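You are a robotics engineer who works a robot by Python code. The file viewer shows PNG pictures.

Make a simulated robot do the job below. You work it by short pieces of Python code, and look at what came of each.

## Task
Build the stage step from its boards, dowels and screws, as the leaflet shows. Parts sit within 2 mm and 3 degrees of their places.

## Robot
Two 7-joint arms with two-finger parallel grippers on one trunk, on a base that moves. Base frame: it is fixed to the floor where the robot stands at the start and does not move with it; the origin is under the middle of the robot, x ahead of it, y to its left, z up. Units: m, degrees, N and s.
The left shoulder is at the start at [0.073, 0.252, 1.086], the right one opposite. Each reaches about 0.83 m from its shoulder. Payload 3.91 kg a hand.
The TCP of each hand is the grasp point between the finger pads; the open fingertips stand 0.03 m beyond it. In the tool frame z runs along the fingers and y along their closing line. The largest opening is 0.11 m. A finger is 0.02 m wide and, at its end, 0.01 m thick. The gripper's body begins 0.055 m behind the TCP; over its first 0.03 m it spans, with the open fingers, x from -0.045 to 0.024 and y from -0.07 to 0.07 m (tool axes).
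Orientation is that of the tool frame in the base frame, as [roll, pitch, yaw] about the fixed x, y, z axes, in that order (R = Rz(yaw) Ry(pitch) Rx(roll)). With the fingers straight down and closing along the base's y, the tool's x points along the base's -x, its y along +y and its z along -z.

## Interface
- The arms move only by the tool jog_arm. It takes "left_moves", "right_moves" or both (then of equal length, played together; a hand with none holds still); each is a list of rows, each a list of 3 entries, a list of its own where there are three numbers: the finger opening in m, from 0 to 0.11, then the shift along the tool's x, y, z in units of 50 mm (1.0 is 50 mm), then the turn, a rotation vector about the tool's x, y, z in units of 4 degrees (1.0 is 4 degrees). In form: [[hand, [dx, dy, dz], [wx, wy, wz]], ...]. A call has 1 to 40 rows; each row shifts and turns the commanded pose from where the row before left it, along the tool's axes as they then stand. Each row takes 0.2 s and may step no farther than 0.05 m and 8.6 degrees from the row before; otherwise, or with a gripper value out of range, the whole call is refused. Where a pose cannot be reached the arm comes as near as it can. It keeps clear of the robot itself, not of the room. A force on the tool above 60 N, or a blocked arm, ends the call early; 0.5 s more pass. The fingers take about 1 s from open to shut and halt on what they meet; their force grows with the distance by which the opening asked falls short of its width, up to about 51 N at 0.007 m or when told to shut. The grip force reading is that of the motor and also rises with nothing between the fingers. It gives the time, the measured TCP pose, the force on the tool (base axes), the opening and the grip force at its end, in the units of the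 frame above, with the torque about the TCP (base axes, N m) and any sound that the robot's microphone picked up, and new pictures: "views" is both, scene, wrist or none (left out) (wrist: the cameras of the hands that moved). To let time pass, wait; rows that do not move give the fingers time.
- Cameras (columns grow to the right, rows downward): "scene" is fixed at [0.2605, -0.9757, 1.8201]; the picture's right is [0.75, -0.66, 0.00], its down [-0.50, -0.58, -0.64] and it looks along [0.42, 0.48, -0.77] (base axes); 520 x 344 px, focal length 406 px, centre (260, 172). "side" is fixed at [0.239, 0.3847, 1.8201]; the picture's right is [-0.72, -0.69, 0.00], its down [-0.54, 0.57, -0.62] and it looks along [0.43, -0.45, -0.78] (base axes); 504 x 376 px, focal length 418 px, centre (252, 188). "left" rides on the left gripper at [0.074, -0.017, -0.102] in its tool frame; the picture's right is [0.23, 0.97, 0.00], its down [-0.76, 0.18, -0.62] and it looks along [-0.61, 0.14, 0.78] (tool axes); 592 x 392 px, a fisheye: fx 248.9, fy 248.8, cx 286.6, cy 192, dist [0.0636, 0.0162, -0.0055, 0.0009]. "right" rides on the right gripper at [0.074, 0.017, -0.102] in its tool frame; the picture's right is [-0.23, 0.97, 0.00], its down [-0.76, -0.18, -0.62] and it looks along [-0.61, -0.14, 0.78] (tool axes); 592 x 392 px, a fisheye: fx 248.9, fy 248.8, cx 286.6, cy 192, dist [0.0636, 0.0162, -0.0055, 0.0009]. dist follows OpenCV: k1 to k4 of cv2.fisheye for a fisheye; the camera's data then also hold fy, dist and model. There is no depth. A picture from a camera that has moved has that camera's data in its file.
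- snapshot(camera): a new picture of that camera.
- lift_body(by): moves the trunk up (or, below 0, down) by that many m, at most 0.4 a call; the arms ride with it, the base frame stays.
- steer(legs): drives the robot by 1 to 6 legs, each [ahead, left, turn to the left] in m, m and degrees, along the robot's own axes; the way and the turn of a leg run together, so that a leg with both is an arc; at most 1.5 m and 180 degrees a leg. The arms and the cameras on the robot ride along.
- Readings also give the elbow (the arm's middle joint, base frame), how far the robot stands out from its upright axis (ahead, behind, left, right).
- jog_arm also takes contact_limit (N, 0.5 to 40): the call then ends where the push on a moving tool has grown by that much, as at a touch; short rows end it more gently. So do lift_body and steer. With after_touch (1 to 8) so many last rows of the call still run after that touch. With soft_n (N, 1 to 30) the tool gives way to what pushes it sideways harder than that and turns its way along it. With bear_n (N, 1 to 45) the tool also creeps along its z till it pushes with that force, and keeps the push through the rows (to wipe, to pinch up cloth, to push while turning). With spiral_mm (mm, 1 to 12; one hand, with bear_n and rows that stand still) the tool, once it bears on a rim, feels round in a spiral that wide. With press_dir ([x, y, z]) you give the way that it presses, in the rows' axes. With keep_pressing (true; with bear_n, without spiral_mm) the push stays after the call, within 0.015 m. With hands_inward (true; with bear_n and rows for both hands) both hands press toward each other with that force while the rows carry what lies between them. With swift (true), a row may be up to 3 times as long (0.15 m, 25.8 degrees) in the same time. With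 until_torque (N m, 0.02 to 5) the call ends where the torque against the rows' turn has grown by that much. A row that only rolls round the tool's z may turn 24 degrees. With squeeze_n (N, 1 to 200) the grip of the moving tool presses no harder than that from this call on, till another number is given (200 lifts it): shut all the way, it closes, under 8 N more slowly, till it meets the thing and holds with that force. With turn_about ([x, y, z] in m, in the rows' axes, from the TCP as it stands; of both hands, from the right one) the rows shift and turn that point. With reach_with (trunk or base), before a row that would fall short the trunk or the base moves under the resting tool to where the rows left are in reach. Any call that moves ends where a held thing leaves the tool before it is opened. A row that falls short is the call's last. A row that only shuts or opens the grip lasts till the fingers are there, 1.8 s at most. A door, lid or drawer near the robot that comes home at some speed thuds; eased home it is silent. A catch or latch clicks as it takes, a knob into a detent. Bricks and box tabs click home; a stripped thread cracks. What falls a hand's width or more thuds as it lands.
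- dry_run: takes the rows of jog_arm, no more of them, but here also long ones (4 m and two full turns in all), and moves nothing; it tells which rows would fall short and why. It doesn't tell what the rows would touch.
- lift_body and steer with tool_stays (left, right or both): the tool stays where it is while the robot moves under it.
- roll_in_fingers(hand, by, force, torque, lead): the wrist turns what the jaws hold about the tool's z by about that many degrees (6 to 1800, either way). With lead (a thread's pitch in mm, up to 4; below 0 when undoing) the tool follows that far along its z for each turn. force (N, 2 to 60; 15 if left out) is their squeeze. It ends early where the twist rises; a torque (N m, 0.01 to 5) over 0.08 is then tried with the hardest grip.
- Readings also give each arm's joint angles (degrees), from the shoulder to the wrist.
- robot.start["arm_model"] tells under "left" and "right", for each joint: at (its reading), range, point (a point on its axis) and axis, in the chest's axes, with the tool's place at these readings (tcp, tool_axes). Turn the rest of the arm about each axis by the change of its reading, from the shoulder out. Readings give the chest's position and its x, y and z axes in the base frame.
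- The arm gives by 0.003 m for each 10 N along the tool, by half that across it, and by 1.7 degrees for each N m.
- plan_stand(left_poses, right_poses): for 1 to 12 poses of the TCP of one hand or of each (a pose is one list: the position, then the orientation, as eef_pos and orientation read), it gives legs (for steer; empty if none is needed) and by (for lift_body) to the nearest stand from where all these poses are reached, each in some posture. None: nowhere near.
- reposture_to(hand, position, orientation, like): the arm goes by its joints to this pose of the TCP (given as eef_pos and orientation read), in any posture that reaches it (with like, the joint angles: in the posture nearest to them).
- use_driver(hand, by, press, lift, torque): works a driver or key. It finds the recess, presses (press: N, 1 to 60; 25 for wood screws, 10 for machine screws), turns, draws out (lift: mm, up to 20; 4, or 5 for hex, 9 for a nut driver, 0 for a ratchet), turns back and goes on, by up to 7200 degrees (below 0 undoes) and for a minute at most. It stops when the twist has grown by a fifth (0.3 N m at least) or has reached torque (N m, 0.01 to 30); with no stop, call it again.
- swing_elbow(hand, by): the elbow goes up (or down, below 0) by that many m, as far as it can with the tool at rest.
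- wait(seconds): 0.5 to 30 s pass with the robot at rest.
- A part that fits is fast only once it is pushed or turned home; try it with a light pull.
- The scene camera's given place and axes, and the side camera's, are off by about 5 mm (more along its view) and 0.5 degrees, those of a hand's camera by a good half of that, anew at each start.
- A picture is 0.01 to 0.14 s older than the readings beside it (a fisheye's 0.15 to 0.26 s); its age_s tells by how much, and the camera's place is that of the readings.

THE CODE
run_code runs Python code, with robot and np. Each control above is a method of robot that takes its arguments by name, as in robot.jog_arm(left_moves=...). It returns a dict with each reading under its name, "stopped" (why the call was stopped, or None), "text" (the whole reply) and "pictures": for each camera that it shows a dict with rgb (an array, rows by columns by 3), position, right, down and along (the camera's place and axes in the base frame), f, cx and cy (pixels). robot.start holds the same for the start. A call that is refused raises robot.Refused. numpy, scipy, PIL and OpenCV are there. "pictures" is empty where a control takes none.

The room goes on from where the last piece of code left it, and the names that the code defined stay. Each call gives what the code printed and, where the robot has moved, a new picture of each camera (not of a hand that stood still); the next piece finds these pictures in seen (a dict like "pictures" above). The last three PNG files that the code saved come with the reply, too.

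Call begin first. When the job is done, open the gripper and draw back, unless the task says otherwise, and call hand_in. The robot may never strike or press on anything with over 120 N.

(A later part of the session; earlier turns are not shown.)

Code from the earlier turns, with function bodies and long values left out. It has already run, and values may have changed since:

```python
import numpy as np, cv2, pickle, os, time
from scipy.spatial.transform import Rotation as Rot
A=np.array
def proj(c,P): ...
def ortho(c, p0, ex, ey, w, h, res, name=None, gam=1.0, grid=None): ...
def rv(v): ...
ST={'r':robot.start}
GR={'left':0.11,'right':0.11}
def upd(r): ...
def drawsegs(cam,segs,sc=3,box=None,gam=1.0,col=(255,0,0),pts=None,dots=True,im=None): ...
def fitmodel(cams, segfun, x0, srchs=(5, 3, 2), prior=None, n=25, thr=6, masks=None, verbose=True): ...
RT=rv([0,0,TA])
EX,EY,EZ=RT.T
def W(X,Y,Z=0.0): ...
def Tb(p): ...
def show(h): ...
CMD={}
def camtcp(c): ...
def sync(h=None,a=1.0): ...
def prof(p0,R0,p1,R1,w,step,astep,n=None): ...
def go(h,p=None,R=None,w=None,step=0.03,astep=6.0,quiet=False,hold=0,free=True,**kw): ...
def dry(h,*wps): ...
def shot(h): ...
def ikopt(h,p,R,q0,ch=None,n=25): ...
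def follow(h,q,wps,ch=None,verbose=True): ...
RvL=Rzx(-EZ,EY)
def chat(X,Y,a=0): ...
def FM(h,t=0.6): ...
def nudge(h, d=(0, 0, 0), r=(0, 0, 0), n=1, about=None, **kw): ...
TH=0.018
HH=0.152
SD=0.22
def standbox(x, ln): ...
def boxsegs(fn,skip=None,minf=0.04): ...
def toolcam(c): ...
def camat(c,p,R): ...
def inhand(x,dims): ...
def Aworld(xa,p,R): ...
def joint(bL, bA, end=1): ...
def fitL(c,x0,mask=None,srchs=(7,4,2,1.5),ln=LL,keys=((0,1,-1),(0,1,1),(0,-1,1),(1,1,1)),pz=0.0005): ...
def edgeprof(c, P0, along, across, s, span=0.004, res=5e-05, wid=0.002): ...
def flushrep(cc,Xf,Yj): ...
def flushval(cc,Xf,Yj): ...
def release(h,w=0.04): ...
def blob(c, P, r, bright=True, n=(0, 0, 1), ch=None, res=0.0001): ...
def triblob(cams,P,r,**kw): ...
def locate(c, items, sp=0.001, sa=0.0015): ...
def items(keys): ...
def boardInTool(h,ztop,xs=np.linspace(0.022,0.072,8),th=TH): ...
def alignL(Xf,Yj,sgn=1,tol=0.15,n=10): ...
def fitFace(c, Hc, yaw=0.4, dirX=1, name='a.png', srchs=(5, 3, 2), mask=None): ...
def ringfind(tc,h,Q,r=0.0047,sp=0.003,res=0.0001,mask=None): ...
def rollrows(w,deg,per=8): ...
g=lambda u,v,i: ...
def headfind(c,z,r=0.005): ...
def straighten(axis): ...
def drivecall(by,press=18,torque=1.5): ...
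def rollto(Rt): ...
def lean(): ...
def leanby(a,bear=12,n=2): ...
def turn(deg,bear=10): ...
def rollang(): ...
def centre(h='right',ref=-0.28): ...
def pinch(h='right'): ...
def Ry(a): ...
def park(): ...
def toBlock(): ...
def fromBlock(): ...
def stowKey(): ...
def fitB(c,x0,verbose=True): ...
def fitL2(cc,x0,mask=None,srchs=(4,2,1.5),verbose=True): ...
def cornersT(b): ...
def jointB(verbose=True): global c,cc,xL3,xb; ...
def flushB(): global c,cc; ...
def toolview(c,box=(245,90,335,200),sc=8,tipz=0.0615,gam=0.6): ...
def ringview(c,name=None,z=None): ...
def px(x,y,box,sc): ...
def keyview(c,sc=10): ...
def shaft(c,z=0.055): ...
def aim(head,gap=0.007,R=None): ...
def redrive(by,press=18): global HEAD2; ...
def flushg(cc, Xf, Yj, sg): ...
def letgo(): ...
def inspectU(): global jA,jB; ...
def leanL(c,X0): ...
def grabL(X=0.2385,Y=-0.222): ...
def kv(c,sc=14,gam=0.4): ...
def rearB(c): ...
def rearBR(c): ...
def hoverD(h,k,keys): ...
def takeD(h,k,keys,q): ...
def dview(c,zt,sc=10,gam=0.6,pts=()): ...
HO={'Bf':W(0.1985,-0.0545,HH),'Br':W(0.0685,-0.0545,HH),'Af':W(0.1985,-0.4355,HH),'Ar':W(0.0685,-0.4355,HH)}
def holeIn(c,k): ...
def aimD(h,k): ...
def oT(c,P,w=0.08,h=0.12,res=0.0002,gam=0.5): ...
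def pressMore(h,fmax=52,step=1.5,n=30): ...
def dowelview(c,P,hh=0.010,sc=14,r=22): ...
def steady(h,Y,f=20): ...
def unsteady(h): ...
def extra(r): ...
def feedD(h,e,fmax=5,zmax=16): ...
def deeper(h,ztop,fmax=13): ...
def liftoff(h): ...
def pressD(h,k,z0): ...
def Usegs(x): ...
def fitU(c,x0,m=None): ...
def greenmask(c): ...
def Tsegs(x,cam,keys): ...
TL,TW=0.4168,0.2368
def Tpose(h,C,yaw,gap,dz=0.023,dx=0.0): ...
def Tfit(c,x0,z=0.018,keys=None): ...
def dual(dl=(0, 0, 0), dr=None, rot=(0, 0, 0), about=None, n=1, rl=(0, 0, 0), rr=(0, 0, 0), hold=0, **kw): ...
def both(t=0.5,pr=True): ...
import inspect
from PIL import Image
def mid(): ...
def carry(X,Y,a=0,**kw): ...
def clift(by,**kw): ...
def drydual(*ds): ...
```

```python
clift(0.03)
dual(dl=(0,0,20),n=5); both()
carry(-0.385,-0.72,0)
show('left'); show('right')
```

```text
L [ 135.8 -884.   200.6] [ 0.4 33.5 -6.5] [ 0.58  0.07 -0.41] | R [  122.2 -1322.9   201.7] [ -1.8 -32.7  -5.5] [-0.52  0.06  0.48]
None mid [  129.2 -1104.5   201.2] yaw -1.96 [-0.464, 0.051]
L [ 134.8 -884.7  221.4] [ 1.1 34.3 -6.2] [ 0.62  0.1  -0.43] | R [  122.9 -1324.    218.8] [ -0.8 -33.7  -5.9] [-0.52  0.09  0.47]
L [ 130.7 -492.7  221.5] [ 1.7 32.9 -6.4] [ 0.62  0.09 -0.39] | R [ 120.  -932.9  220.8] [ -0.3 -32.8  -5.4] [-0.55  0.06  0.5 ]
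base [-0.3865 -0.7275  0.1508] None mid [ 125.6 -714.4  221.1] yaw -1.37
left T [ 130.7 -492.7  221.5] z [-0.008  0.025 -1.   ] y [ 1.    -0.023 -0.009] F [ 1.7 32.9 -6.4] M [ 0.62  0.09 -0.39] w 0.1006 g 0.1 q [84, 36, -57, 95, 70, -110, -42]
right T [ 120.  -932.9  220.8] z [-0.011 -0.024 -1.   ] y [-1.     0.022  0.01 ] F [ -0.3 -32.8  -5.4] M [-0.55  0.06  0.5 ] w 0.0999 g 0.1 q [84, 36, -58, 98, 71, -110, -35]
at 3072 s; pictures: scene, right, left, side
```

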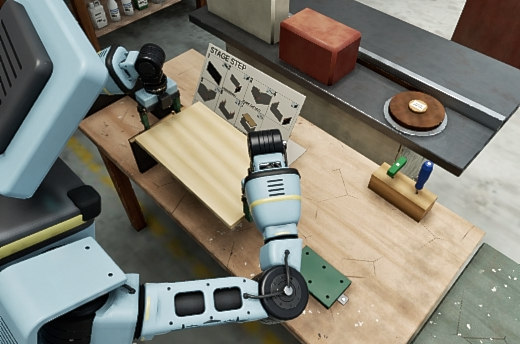

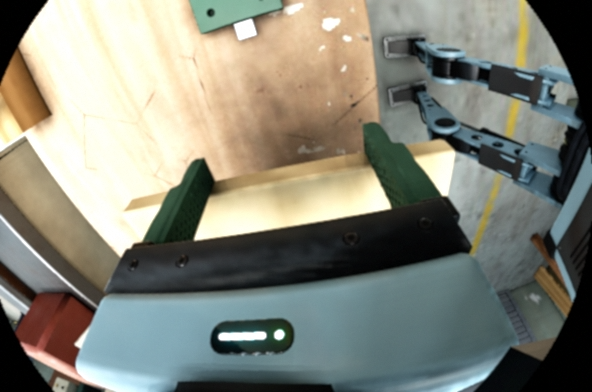

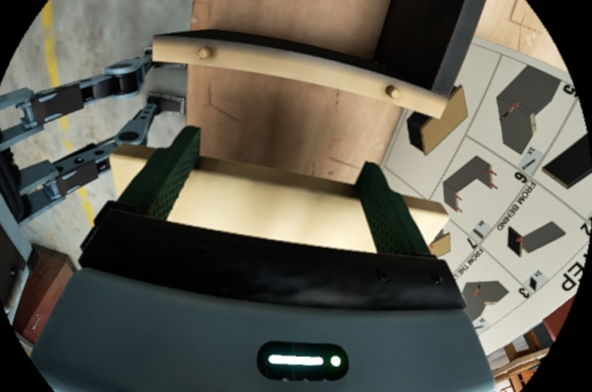

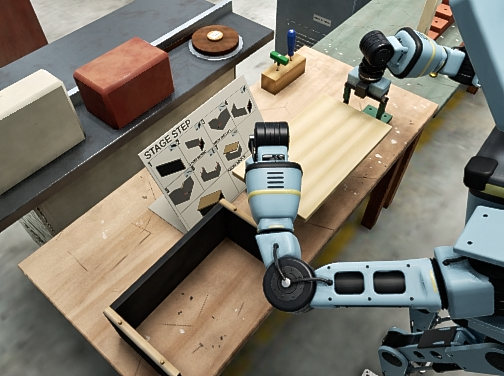

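```python
cA=shot('left')
carry(-0.385,-0.335,0)
cB=shot('left')
print(HO)
```

```text
L [133.1 -97.5 220.4] [ 0.1 32.1 -5.8] [ 0.61  0.07 -0.42] | R [ 120.7 -535.9  220.9] [ -1.2 -32.5  -6. ] [-0.53  0.04  0.46]
base [-0.3841 -0.3246 -0.2492] None mid [ 126.7 -317.7  221.1] yaw -1.63
{'Bf': array([0.6709, 0.3495, 0.933 ]), 'Br': array([0.5432, 0.3367, 0.933 ]), 'Af': array([ 0.7032, -0.031 ,  0.933 ]), 'Ar': array([ 0.5751, -0.0431,  0.933 ])}
at 3078 s; pictures: scene, right, left, side
```

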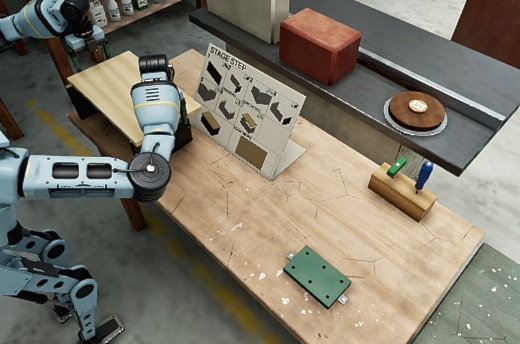

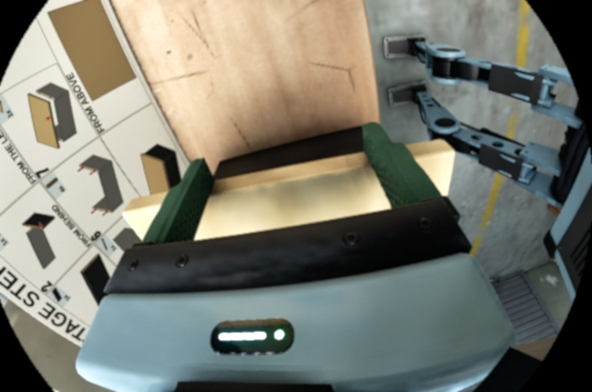

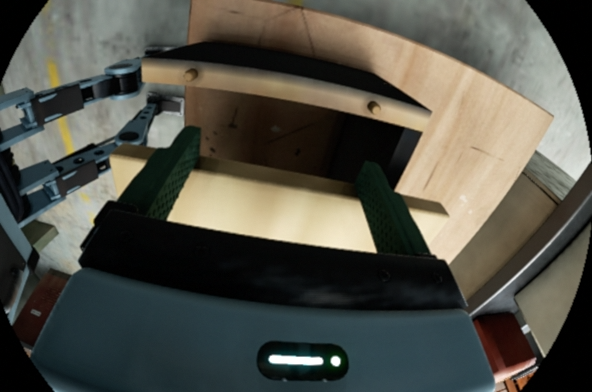

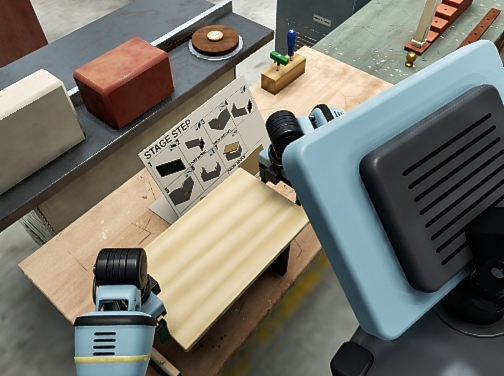

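```python
carry(-0.382,-0.26,0)
m,y=mid(); print(Tb(m),y)
dual(dl=(0,0,14),rot=(0,0,0.65-y),n=5); both()
m,y=mid(); print(Tb(m),y)
cs={h:shot(h) for h in('left','right')}
ims=[]
for h in cs:
    cc=camat(cs[h],*camtcp(cs[h])); ims.append(drawsegs(cc,[],3,(70,60,500,240),gam=0.8,pts=[HO[k]+EZ*0.009 for k in HO]))
Image.fromarray(np.vstack(ims)).save('d.png')
```

```text
L [134.3 -30.6 221.6] [ 1.2 33.  -6.2] [ 0.58  0.08 -0.39] | R [ 121.5 -470.   219.9] [ -1.2 -33.5  -5.7] [-0.53  0.02  0.46]
base [-0.3793 -0.2619 -0.0492] None mid [ 128.7 -250.6  220.9] yaw -1.57
[ 0.1287 -0.2506  0.2209] -1.5658410646651484
L [124.2 -31.3 233.6] [-0.7 31.9 -5.6] [ 0.6   0.04 -0.26] | R [ 131.5 -469.9  234.7] [  0.3 -32.   -5.5] [-0.54  0.08  0.39]
[ 0.1285 -0.2512  0.2346] 0.6257619653828198
at 3083 s; pictures: scene, right, left, side, d.png
```

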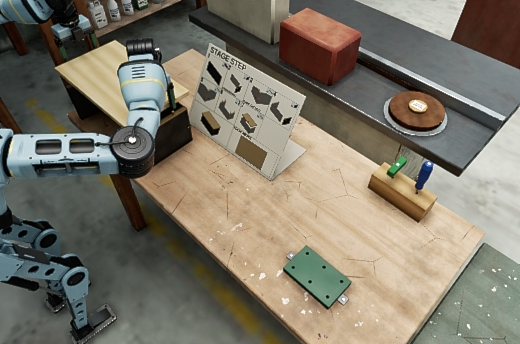

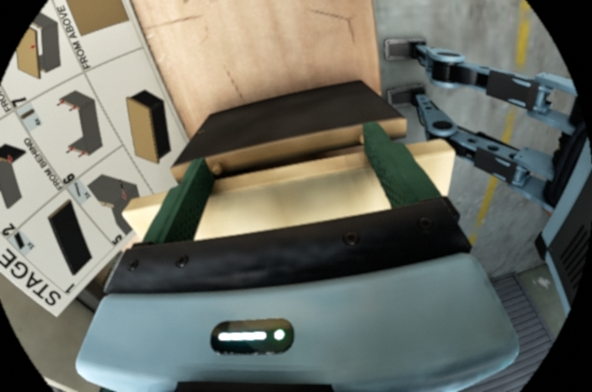

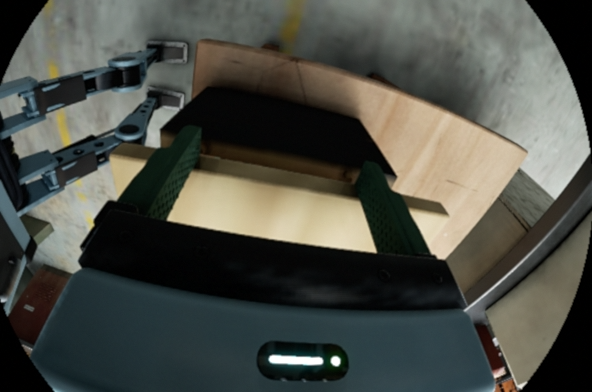

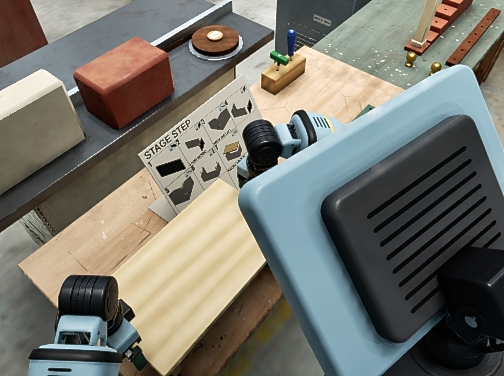

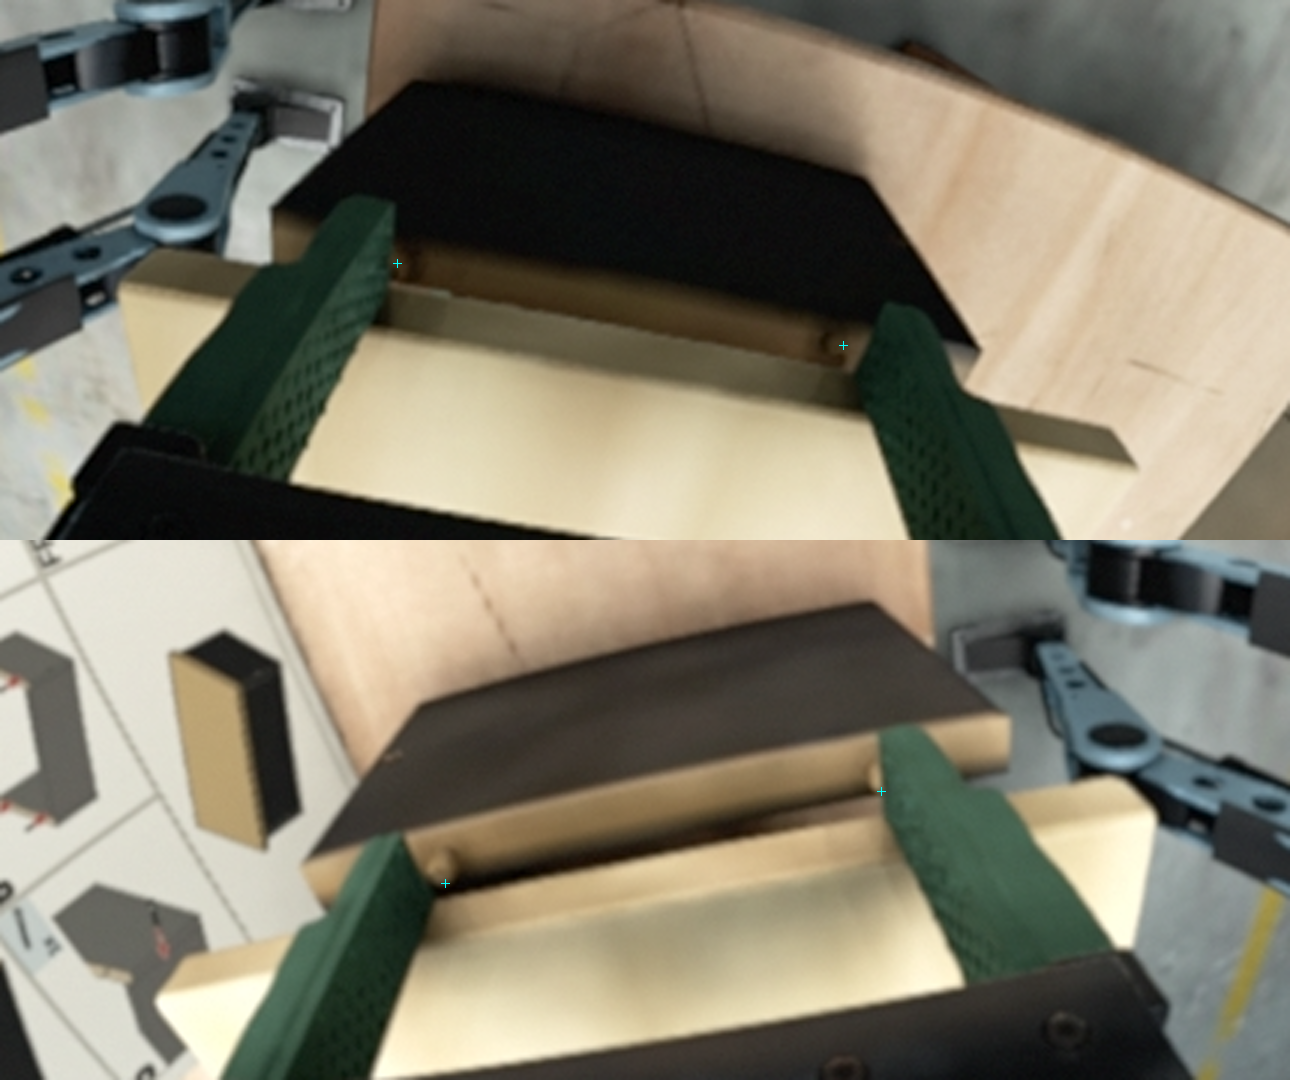

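```python
def fingmask(c):
    g=c['rgb'].astype(int); m=~((g[...,1]>g[...,0]+6)&(g[...,1]>g[...,2]+1)); m=cv2.erode(m.astype(np.uint8),np.ones((7,7),np.uint8)).astype(bool); return m
def sidesegs(x,s,top=True):
    # x: X mid, Y outer face, yaw, dz, rx, ry ; s=+1 for B
    R=RT@Rot.from_rotvec([x[4],x[5],x[2]]).as_matrix(); O=W(x[0],x[1],HH+x[3]); f=lambda a,b,c_:O+R@A([a,b,c_]); h=SD/2
    o={'bot':(f(-h,0,-HH),f(h,0,-HH)),'rear':(f(-h,0,-HH),f(-h,0,0)),'front':(f(h,0,-HH),f(h,0,0))}
    if top: o.update({'top':(f(-h,0,0),f(h,0,0)),'tr':(f(-h,0,0),f(-h,-s*TH,0)),'tf':(f(h,0,0),f(h,-s*TH,0))})
    return o
def endsegs(x,s):
    # x: X mid, Y of end face, yaw, Z underside, rx, ry
    R=RT@Rot.from_rotvec([x[4],x[5],x[2]]).as_matrix(); O=W(x[0],x[1],x[3]); f=lambda a,b,c_:O+R@A([a,b,c_]); h=(TW+0.0006)/2
    return {'lo':(f(-h,0,0),f(h,0,0)),'up':(f(-h,0,TH),f(h,0,TH)),'r':(f(-h,0,0),f(-h,0,TH)),'f':(f(h,0,0),f(h,0,TH)),'rl':(f(-h,0,TH),f(-h,-s*0.025,TH)),'fl':(f(h,0,TH),f(h,-s*0.02,TH))}
def fitboth(cs,S0,E0,top=True):
    out={}; ims=[]
    for h,s in(('left',1),('right',-1)):
        c=cs[h]; cc=camat(c,*camtcp(c)); m=fingmask(c); m[225:]=False
        xe,ob=fitmodel([cc],lambda x,cam,k:endsegs(x,s),E0[h],(5,3,1.5),n=50,thr=3,masks=[m],prior=[1,1,1,1,0.02,0.02],verbose=False)
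        poly=np.vstack([proj(cc,np.linspace(*endsegs(xe,s)['lo'],20)),[[592,392],[0,392]] if h=='left' else [[0,392],[592,392]]]); mm=np.ones(m.shape,np.uint8); cv2.fillPoly(mm,[poly.astype(np.int32)],0); mm=cv2.erode(mm,np.ones((7,7),np.uint8)).astype(bool)
        xs,ob2=fitmodel([cc],lambda x,cam,k:sidesegs(x,s,top),S0[h],(6,3,1.5),n=60,thr=2,masks=[m&mm],prior=[1,1,1,0.0003,0.002,0.002],verbose=False)
        print(h,'side',np.round(xs[[0,1,3]]*1000,1),np.round(np.degrees(xs[[2,4,5]]),2),'end',np.round(xe[[0,1,3]]*1000,1),np.round(np.degrees(xe[[2,4,5]]),2),'dX %.1f overhang %.1f'%((xe[0]-xs[0])*1e3,s*(xe[1]-xs[1])*1e3),[len(o[2]) for o in ob],[len(o[2]) for o in ob2])
        out[h]=(xs,xe); ims.append(drawsegs(cc,list(sidesegs(xs,s,top).values())+list(endsegs(xe,s).values()),3,(70,60,500,240),gam=0.7))
    Image.fromarray(np.vstack(ims)).save('d.png'); return out
S0={'left':A([0.134,-0.054,0.011,0,0,0]),'right':A([0.138,-0.453,0.011,0,0,0])}
E0={'left':A([0.137,-0.0425,0.011,0.205,0,0]),'right':A([0.143,-0.459,0.011,0.205,0,0])}
F1=fitboth(cs,S0,E0)
```

```text
left side [134.8 -58.2   1. ] [1.37 1.23 1.53] end [141.7 -41.1 204.7] [-0.55  0.3   2.37] dX 6.8 overhang 17.1 [30, 31, 22, 50, 45, 16] [50, 30, 60, 41, 26, 37]
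right side [ 137.6 -456.1   -0.1] [ 0.74  0.98 -0.16] end [ 141.7 -460.5  203.2] [ 0.48 -0.31 -0.03] dX 4.2 overhang 4.4 [29, 23, 50, 50, 31] [60, 50, 60, 49, 24, 57]
at 3083 s; pictures: d.png
```

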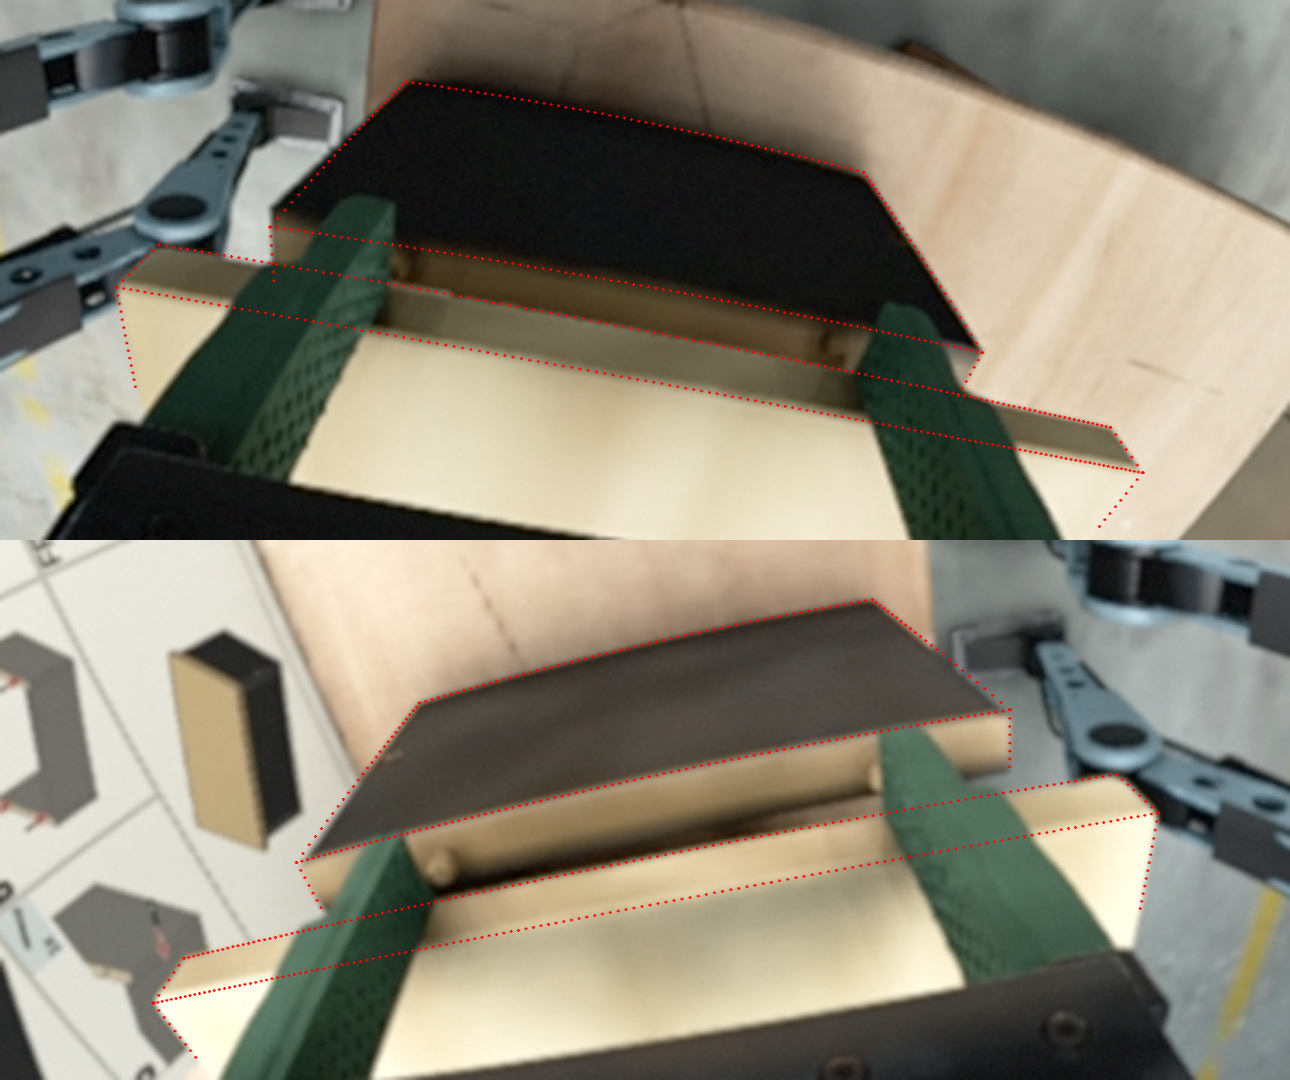

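```python
dual(dl=(-5,-4.5,-8),n=4); both()
cs={h:shot(h) for h in('left','right')}
S0={'left':A([0.1335,-0.056,0.011,0,0,0]),'right':F1['right'][0]}
E0={'left':A([0.1345,-0.0465,0.011,0.196,0,0]),'right':F1['right'][1]+A([-.005,-.0045,0,-.008,0,0])}
F2=fitboth(cs,S0,E0)
c=cB; cc=camat(c,*camtcp(c)); m=fingmask(c); m[225:]=False; p,R=camtcp(c); t=Tb(p)
xe,ob=fitmodel([cc],lambda x,cam,k:endsegs(x,1),A([t[0]+0.013,t[1]-0.0105,-0.028,t[2]-0.031,0,0]),(5,3,1.5),n=50,thr=3,masks=[m],prior=[1,1,1,1,0.02,0.02],verbose=False)
print(np.round((xe[[0,1,3]]-t)*1000,1),np.degrees(xe[[2,4,5]]))
Image.fromarray(drawsegs(cc,list(endsegs(xe,1).values()),3,(70,30,500,240),gam=0.7)).save('e.png')
```

```text
L [120.  -35.8 228. ] [-1.  32.2 -5.6] [ 0.6   0.09 -0.35] | R [ 126.  -475.3  226.4] [ -0.1 -32.7  -5.5] [-0.54  0.02  0.47]
left side [129.8 -56.4   4.6] [2.46 0.16 0.25] end [133.2 -45.5 197.1] [ 0.59  0.66 -0.35] dX 3.3 overhang 10.9 [29, 33, 28, 47, 32] [32, 39, 60, 40, 43]
right side [ 140.6 -455.4   -1.3] [0.93 0.87 0.46] end [ 138.4 -465.   196.4] [ 0.64 -0.25  0.44] dX -2.2 overhang 9.6 [30, 30, 25, 50, 7, 31] [60, 48, 60, 44, 6, 37]
[ 14.2 -10.5 -31.2] [-2.8329  0.4601  2.7469]
at 3086 s; pictures: scene, right, left, side, d.png, e.png
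```

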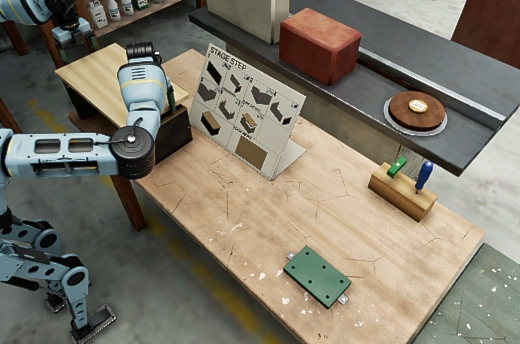

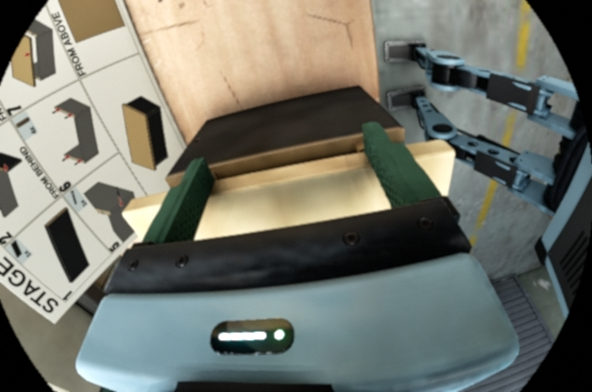

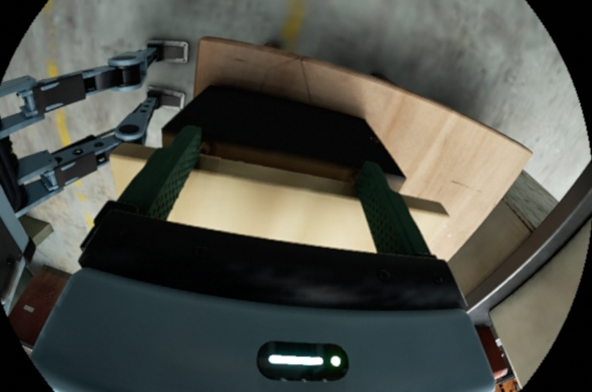

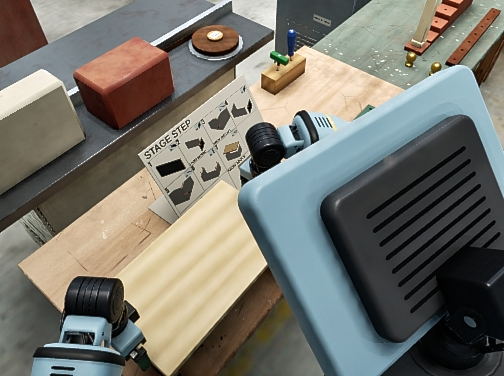

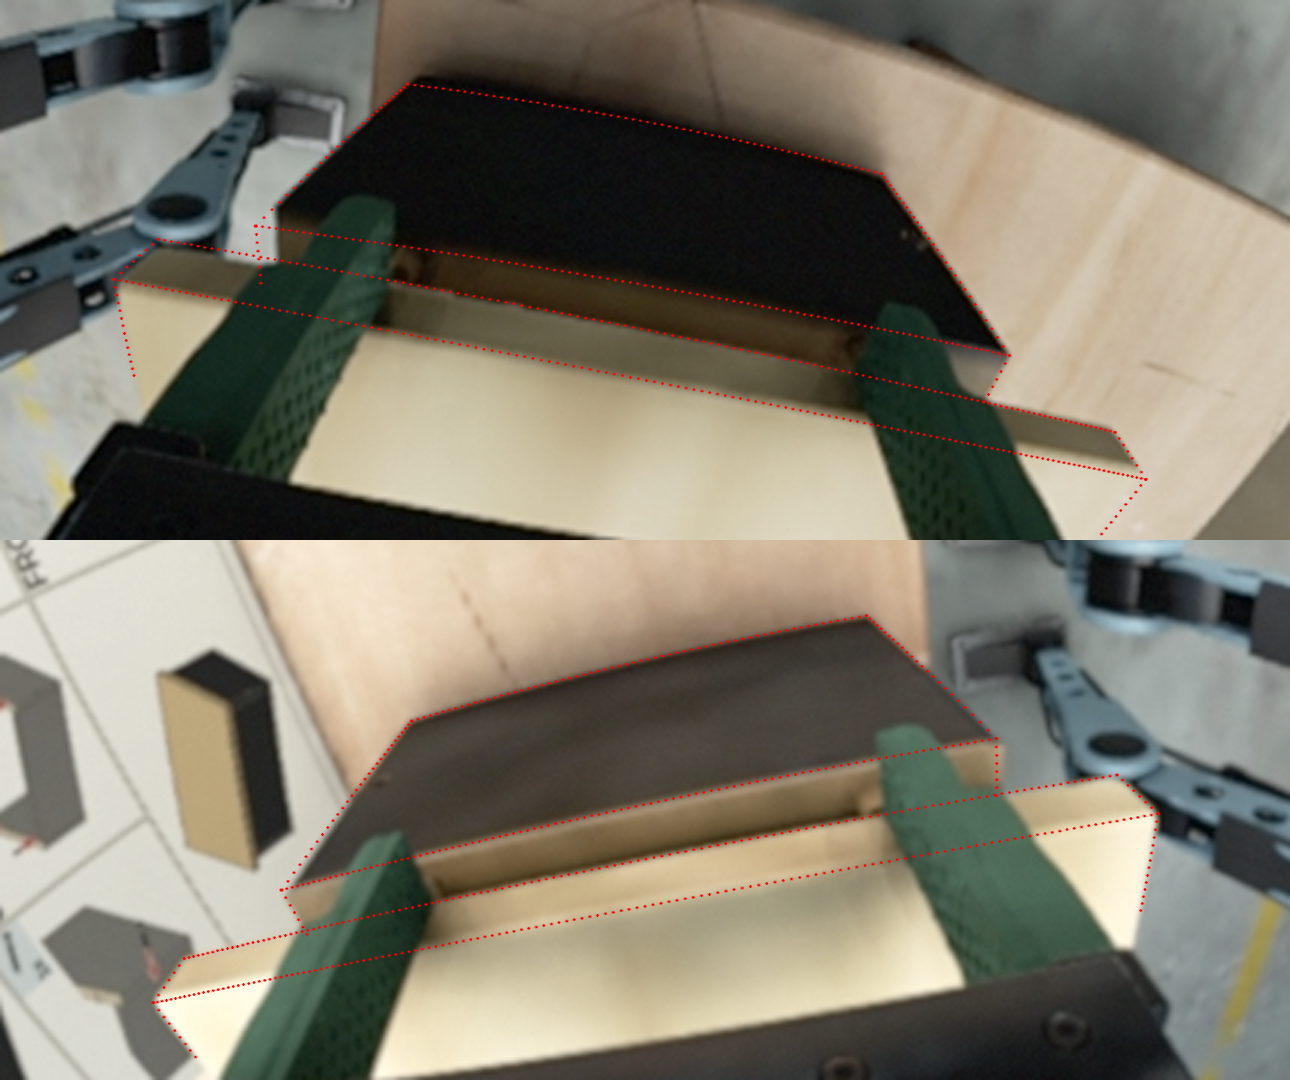

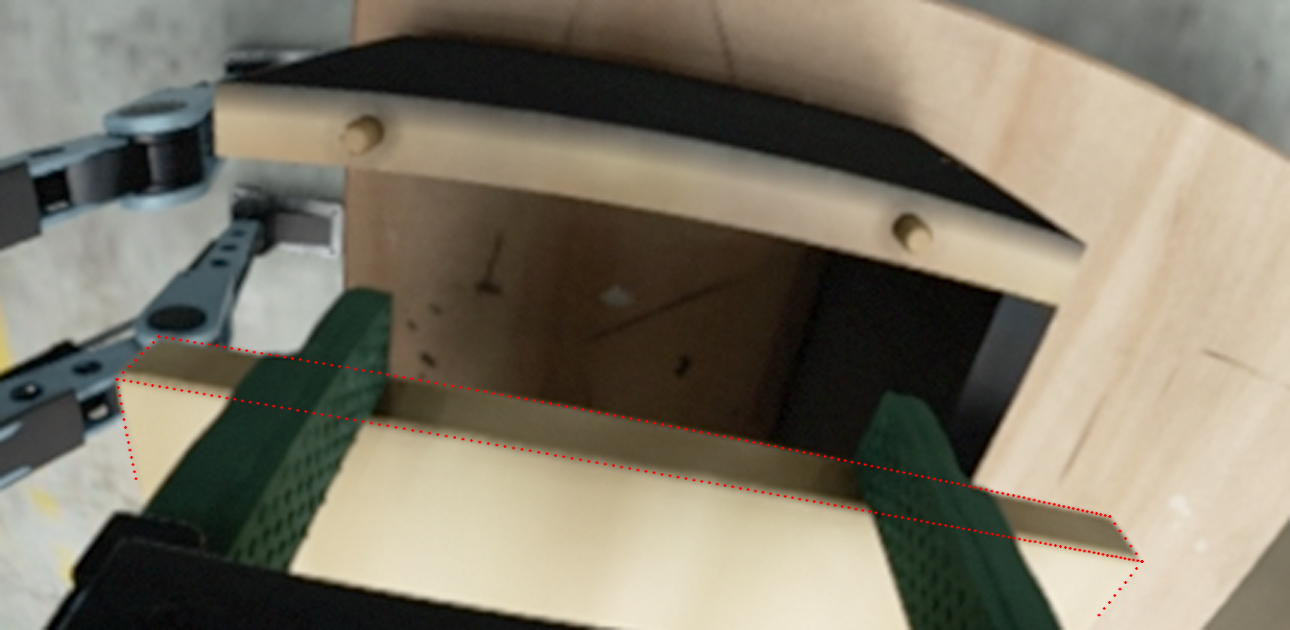

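```python
dual(dl=(0.5,0,-28),n=7); both()
for i in range(12):
    dual(dl=(0,0,-1.0),n=1); o=both()
    if o['left'][0][2]>-2.5 and o['right'][0][2]>-2.5: break
    if max(o['left'][0][2],o['right'][0][2])>3: break
```

```text
L [120.5 -36.2 198.7] [-0.6 32.5 -5.8] [ 0.6   0.13 -0.43] | R [ 126.6 -472.7  198.7] [  0.3 -32.1  -6.3] [-0.56  0.05  0.4 ]
L [122.2 -35.  198.4] [-0.9 32.4 -5.9] [ 0.57  0.09 -0.45] | R [ 125.1 -473.9  198.5] [  0.5 -32.4  -6.2] [-0.49  0.05  0.36]
L [120.2 -34.8 196.3] [ 0.  32.  -6.8] [ 0.59  0.14 -0.41] | R [ 125.1 -474.2  198.3] [  0.1 -31.7  -4.8] [-0.5   0.03  0.42]
L [121.5 -37.2 195.2] [ 0.  32.1 -6.1] [ 0.59  0.14 -0.42] | R [ 125.6 -475.2  196.4] [ -0.2 -31.5  -6.5] [-0.5  -0.02  0.37]
L [121.9 -37.3 194.9] [-1.5 32.1 -5.1] [ 0.56  0.11 -0.42] | R [ 126.9 -475.9  194.5] [  0.3 -31.6  -5.7] [-0.54  0.03  0.39]
L [121.7 -36.7 195.1] [-0.4 32.  -6.2] [ 0.57  0.06 -0.41] | R [ 125.4 -475.   192.6] [ -0.2 -32.1  -4.8] [-0.55  0.08  0.37]
L [121.6 -36.8 194.9] [-1.2 33.5 -3.4] [ 0.58  0.07 -0.36] | R [ 125.5 -475.2  192.8] [  0.5 -32.4  -6. ] [-0.58 -0.09  0.43]
L [122.1 -36.7 194.6] [-0.3 32.9 -2.3] [ 0.6   0.09 -0.44] | R [ 125.1 -475.2  192.4] [  0.7 -32.7  -5.2] [-0.52 -0.24  0.32]
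L [121.3 -35.7 194.5] [-2.1 32.4 -0.2] [ 0.53 -0.35 -0.29] | R [ 125.9 -476.2  192.7] [ -1.2 -33.2   1. ] [-0.5  -0.46  0.45]
at 3096 s; pictures: scene, right, left, side
```

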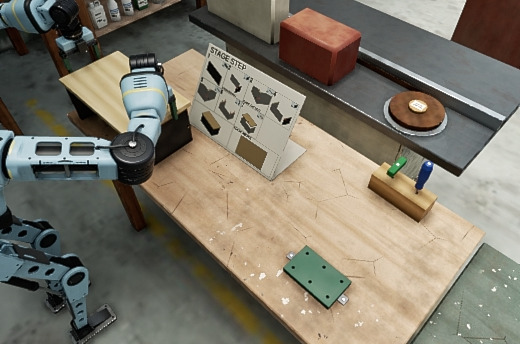

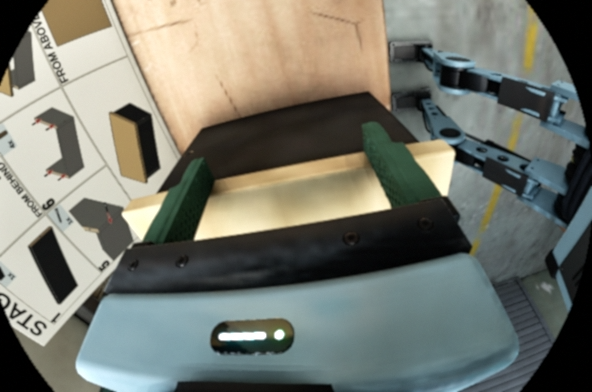

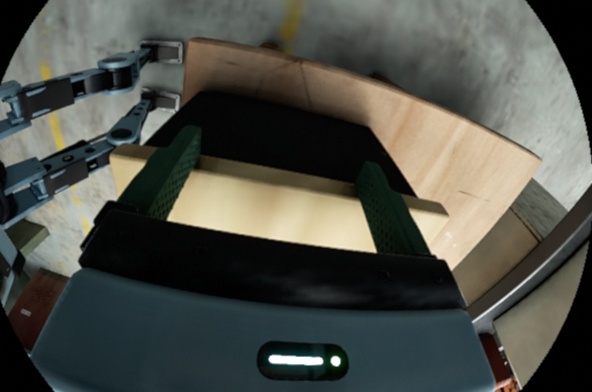

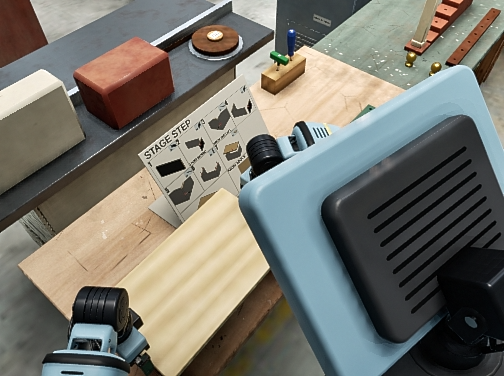

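```python
for i in range(8):
    dual(rot=(0,-0.3,0),about=W(0.196,-0.253,0.161),n=1); o=both()
    My=o['left'][1][1]+o['right'][1][1]; Fz=o['left'][0][2]+o['right'][0][2]
    print('   My %.2f Fz %.1f'%(My,Fz))
    if My>-0.1 or Fz>6: break
```

```text
L [121.3 -35.4 194.4] [-0.5 31.1 -1.8] [ 0.51 -0.15 -0.4 ] | R [ 125.5 -475.9  192.7] [  0.2 -31.3  -1.9] [-0.5   0.16  0.33]
   My 0.01 Fz -3.7
at 3097 s; pictures: scene, side
```

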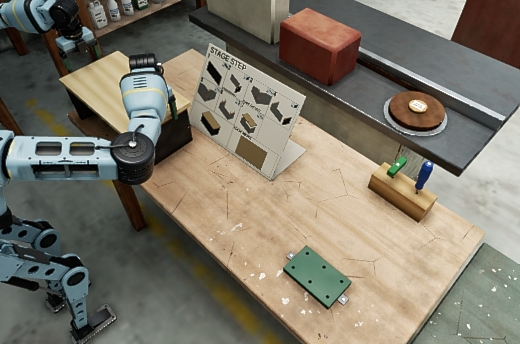

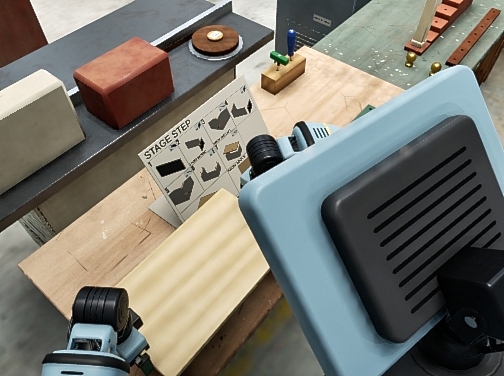

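```python
dual(dl=(0,0,-0.6),n=1); both()
for i in range(8):
    dual(dl=(0,2,0),dr=(0,-2,0),n=1); o=both()
    if abs(o['left'][0][1])<1.5 and abs(o['right'][0][1])<1.5: break
dual(dl=(0,4,0),dr=(0,-4,0),n=2); both()
sync()
cs={h:shot(h) for h in('left','right')}
for h in cs: show(h)
```

```text
L [120.9 -35.4 194.3] [ 0.2 31.9  2.3] [ 0.44  0.04 -0.32] | R [ 125.8 -476.   192.7] [  1.3 -33.4  -1.8] [-0.51  0.41  0.51]
L [121.2 -35.3 194.3] [-0.3 26.  -1.8] [ 0.46  0.2  -0.35] | R [ 125.2 -475.3  193.1] [  1.5 -27.6  -0.3] [-0.4   0.36  0.3 ]
L [121.6 -35.5 193.4] [-0.2 20.9  2.3] [ 0.36  0.14 -0.34] | R [ 125.5 -475.5  192. ] [  1.2 -21.3  -1.5] [-0.31  0.26  0.19]
L [121.2 -35.6 193.3] [ 0.8 17.  -0.8] [ 0.31  0.06 -0.25] | R [ 125.9 -475.8  192. ] [ -0.9 -17.2  -1.3] [-0.28 -0.18  0.2 ]
L [121.3 -35.4 193.3] [-0.5 13.8 -2.8] [ 0.21  0.07 -0.07] | R [ 125.8 -475.7  191.8] [  0.1 -13.9   0.2] [-0.2   0.22  0.17]
L [121.3 -35.7 193.3] [ 0.5  9.2 -2. ] [ 0.21  0.02 -0.06] | R [ 125.8 -476.   191.8] [-0.6 -7.8 -0.8] [-0.18 -0.12  0.09]
L [120.  -36.  194.9] [ 0.7  4.3 -0.7] [ 0.12 -0.01 -0.04] | R [ 125.1 -475.8  192.1] [ 1.1 -5.  -0.7] [-0.15  0.02  0.05]
L [118.9 -34.7 194.1] [-0.2  0.6 -0.7] [ 0.    0.   -0.05] | R [ 124.6 -475.8  194. ] [-0.  -0.4 -0.2] [0.   0.   0.03]
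L [119.9 -29.7 193.4] [ 0.4 -0.3  0.4] [0. 0. 0.] | R [ 125.4 -480.6  193.4] [ 0.9 -0.4 -1.2] [-0.03  0.02  0.03]
left T [119.9 -29.6 193.4] z [ 0.002 -0.01  -1.   ] y [1.    0.011 0.002] F [ 1.  -0.2 -0.1] M [ 0.04  0.02 -0.01] w 0.1001 g 0.1 q [88, 42, -69, 98, 76, -98, -37]
right T [ 125.5 -480.5  193.5] z [ 0.009  0.007 -1.   ] y [-1.    -0.011 -0.009] F [-0.3  0.4 -0.4] M [-0.01  0.01 -0.02] w 0.0999 g 0.2 q [90, 41, -72, 97, 77, -97, -37]
at 3107 s; pictures: scene, right, left, side
```

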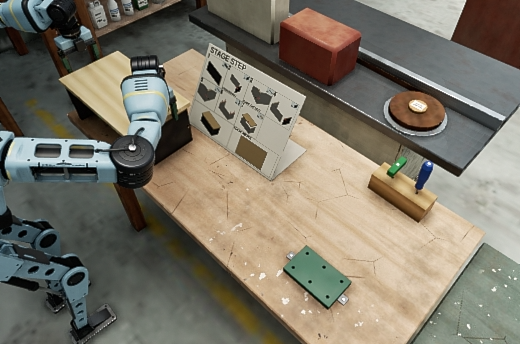

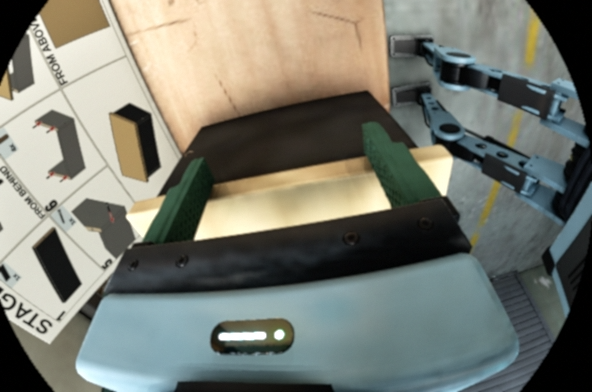

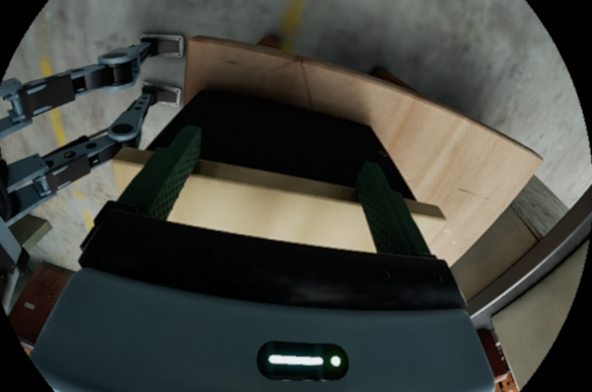

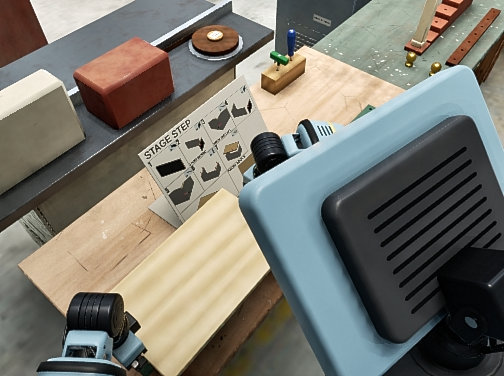

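```python
dual(dl=(0,25,0),dr=(0,-25,0),n=3)
dual(dl=(0,60,40),dr=(-20,-20,80),n=5); sync()
def Rside(a): return RT@rv([a,0,0])@RT.T@RvL
print(np.round(RT.T@Rside(-90),2))
dry('left',(W(0.13,0.08,0.22),Rside(-45)),(W(0.13,0.03,0.20),Rside(-90)),(W(0.13,-0.06,0.205),Rside(-90)))
show('left'); show('right')
```

```text
[[-0.  1. -0.]
 [ 0. -0. -1.]
 [-1. -0. -0.]]
3 6 8 every row is in reach
left T [119.5  53.4 233.4] z [ 0.002 -0.01  -1.   ] y [1.    0.011 0.002] F [ 0.4 -0.5 -0.6] M [0.02 0.02 0.  ] w 0.1001 g 0.0 q [90, 52, -65, 98, 80, -101, -47]
right T [ 105.5 -525.5  273.9] z [ 0.009  0.009 -1.   ] y [-1.    -0.011 -0.009] F [ 0.4 -0.  -0.8] M [ 0.05 -0.   -0.02] w 0.0999 g 0.1 q [96, 48, -67, 103, 85, -104, -39]
at 3110 s; pictures: scene, right, left, side
```

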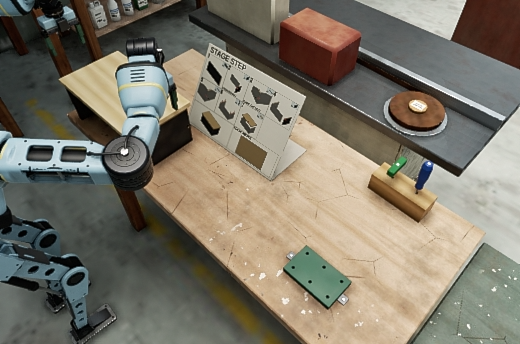

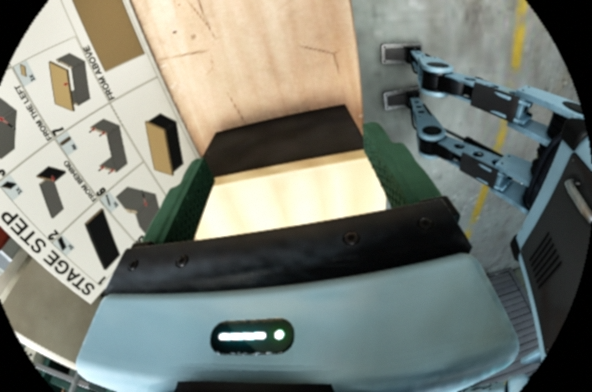

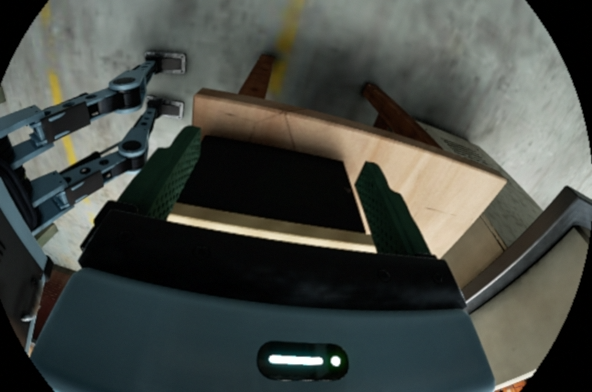

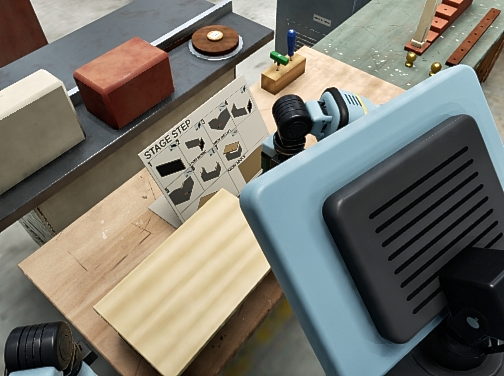

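```python
go('left',W(0.13,0.08,0.22),Rside(-45),w=0.11,quiet=True)
go('left',W(0.13,0.03,0.19),Rside(-90))
c=shot('left'); cL1=c; cc=camat(c,*camtcp(c))
def gapview(c,Y,X0=0.0,X1=0.27,Z0=0.135,Z1=0.19,res=0.0002,gam=0.6):
    cc=camat(c,*camtcp(c)); im=ortho(cc,W((X0+X1)/2,Y,(Z0+Z1)/2),EX,-EZ,X1-X0,Z1-Z0,res); return (255*(im/255.)**gam).astype(np.uint8)
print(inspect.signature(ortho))
Image.fromarray(gapview(c,-0.063)).save('d.png')
```

```text
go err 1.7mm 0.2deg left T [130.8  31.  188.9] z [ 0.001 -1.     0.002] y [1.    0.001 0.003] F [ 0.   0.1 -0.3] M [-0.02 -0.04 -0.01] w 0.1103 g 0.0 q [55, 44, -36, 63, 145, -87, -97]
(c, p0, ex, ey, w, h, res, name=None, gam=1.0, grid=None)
at 3114 s; pictures: scene, left, side, d.png
```

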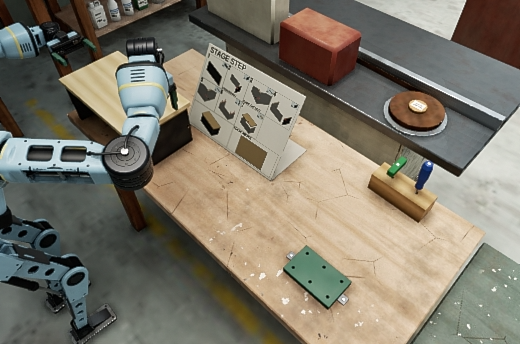

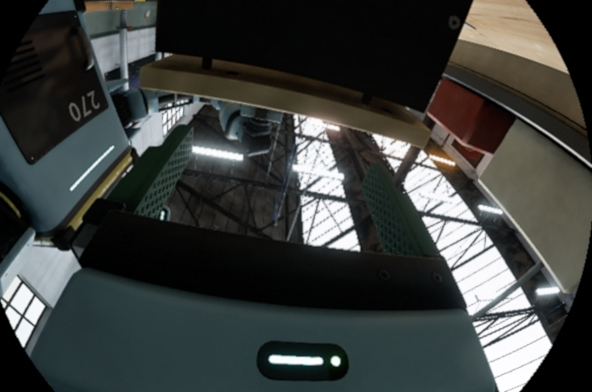

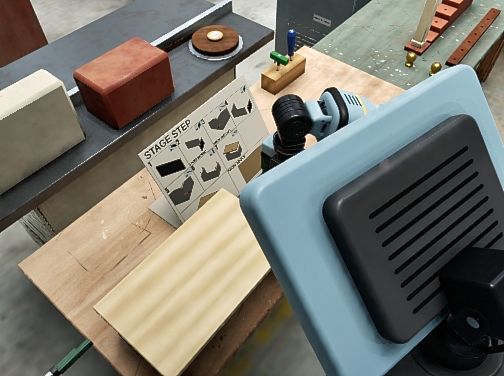

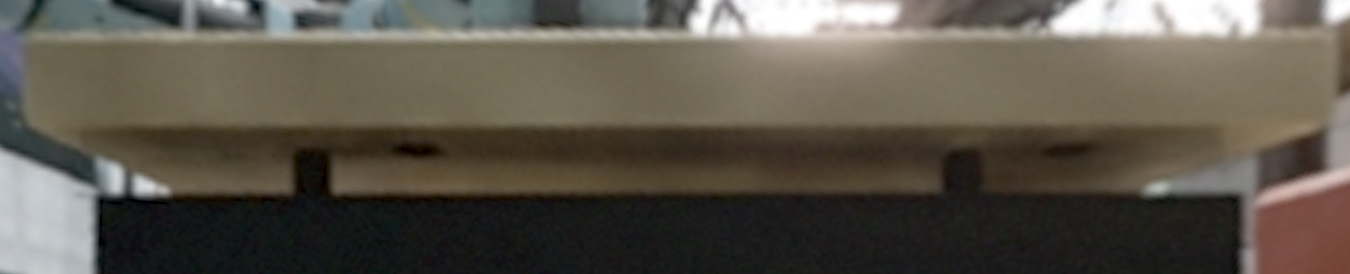

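```python
go('left',W(0.135,-0.0,0.165),Rside(-90),quiet=True)
cL2=[shot('left') for i in range(3)]
def avg(cs):
    c=dict(cs[0]); c['rgb']=np.mean([x['rgb'] for x in cs],0); c.pop('lin',None); return c
def under(c,Y0,Y1,Z,X0=0.0,X1=0.27,res=0.0002,gam=0.6):
    cc=camat(c,*camtcp(c)); im=ortho(cc,W((X0+X1)/2,(Y0+Y1)/2,Z),EX,-EY,X1-X0,abs(Y1-Y0),res); return (255*(im/255.)**gam).astype(np.uint8)
c=avg(cL2); c['rgb']=np.clip(c['rgb']*1.8,0,255).astype(np.uint8)
Image.fromarray(np.vstack([gapview(c,-0.063),under(c,-0.035,-0.085,0.161)])).save('d.png')
```

```text
at 3117 s; pictures: scene, left, side, d.png
```

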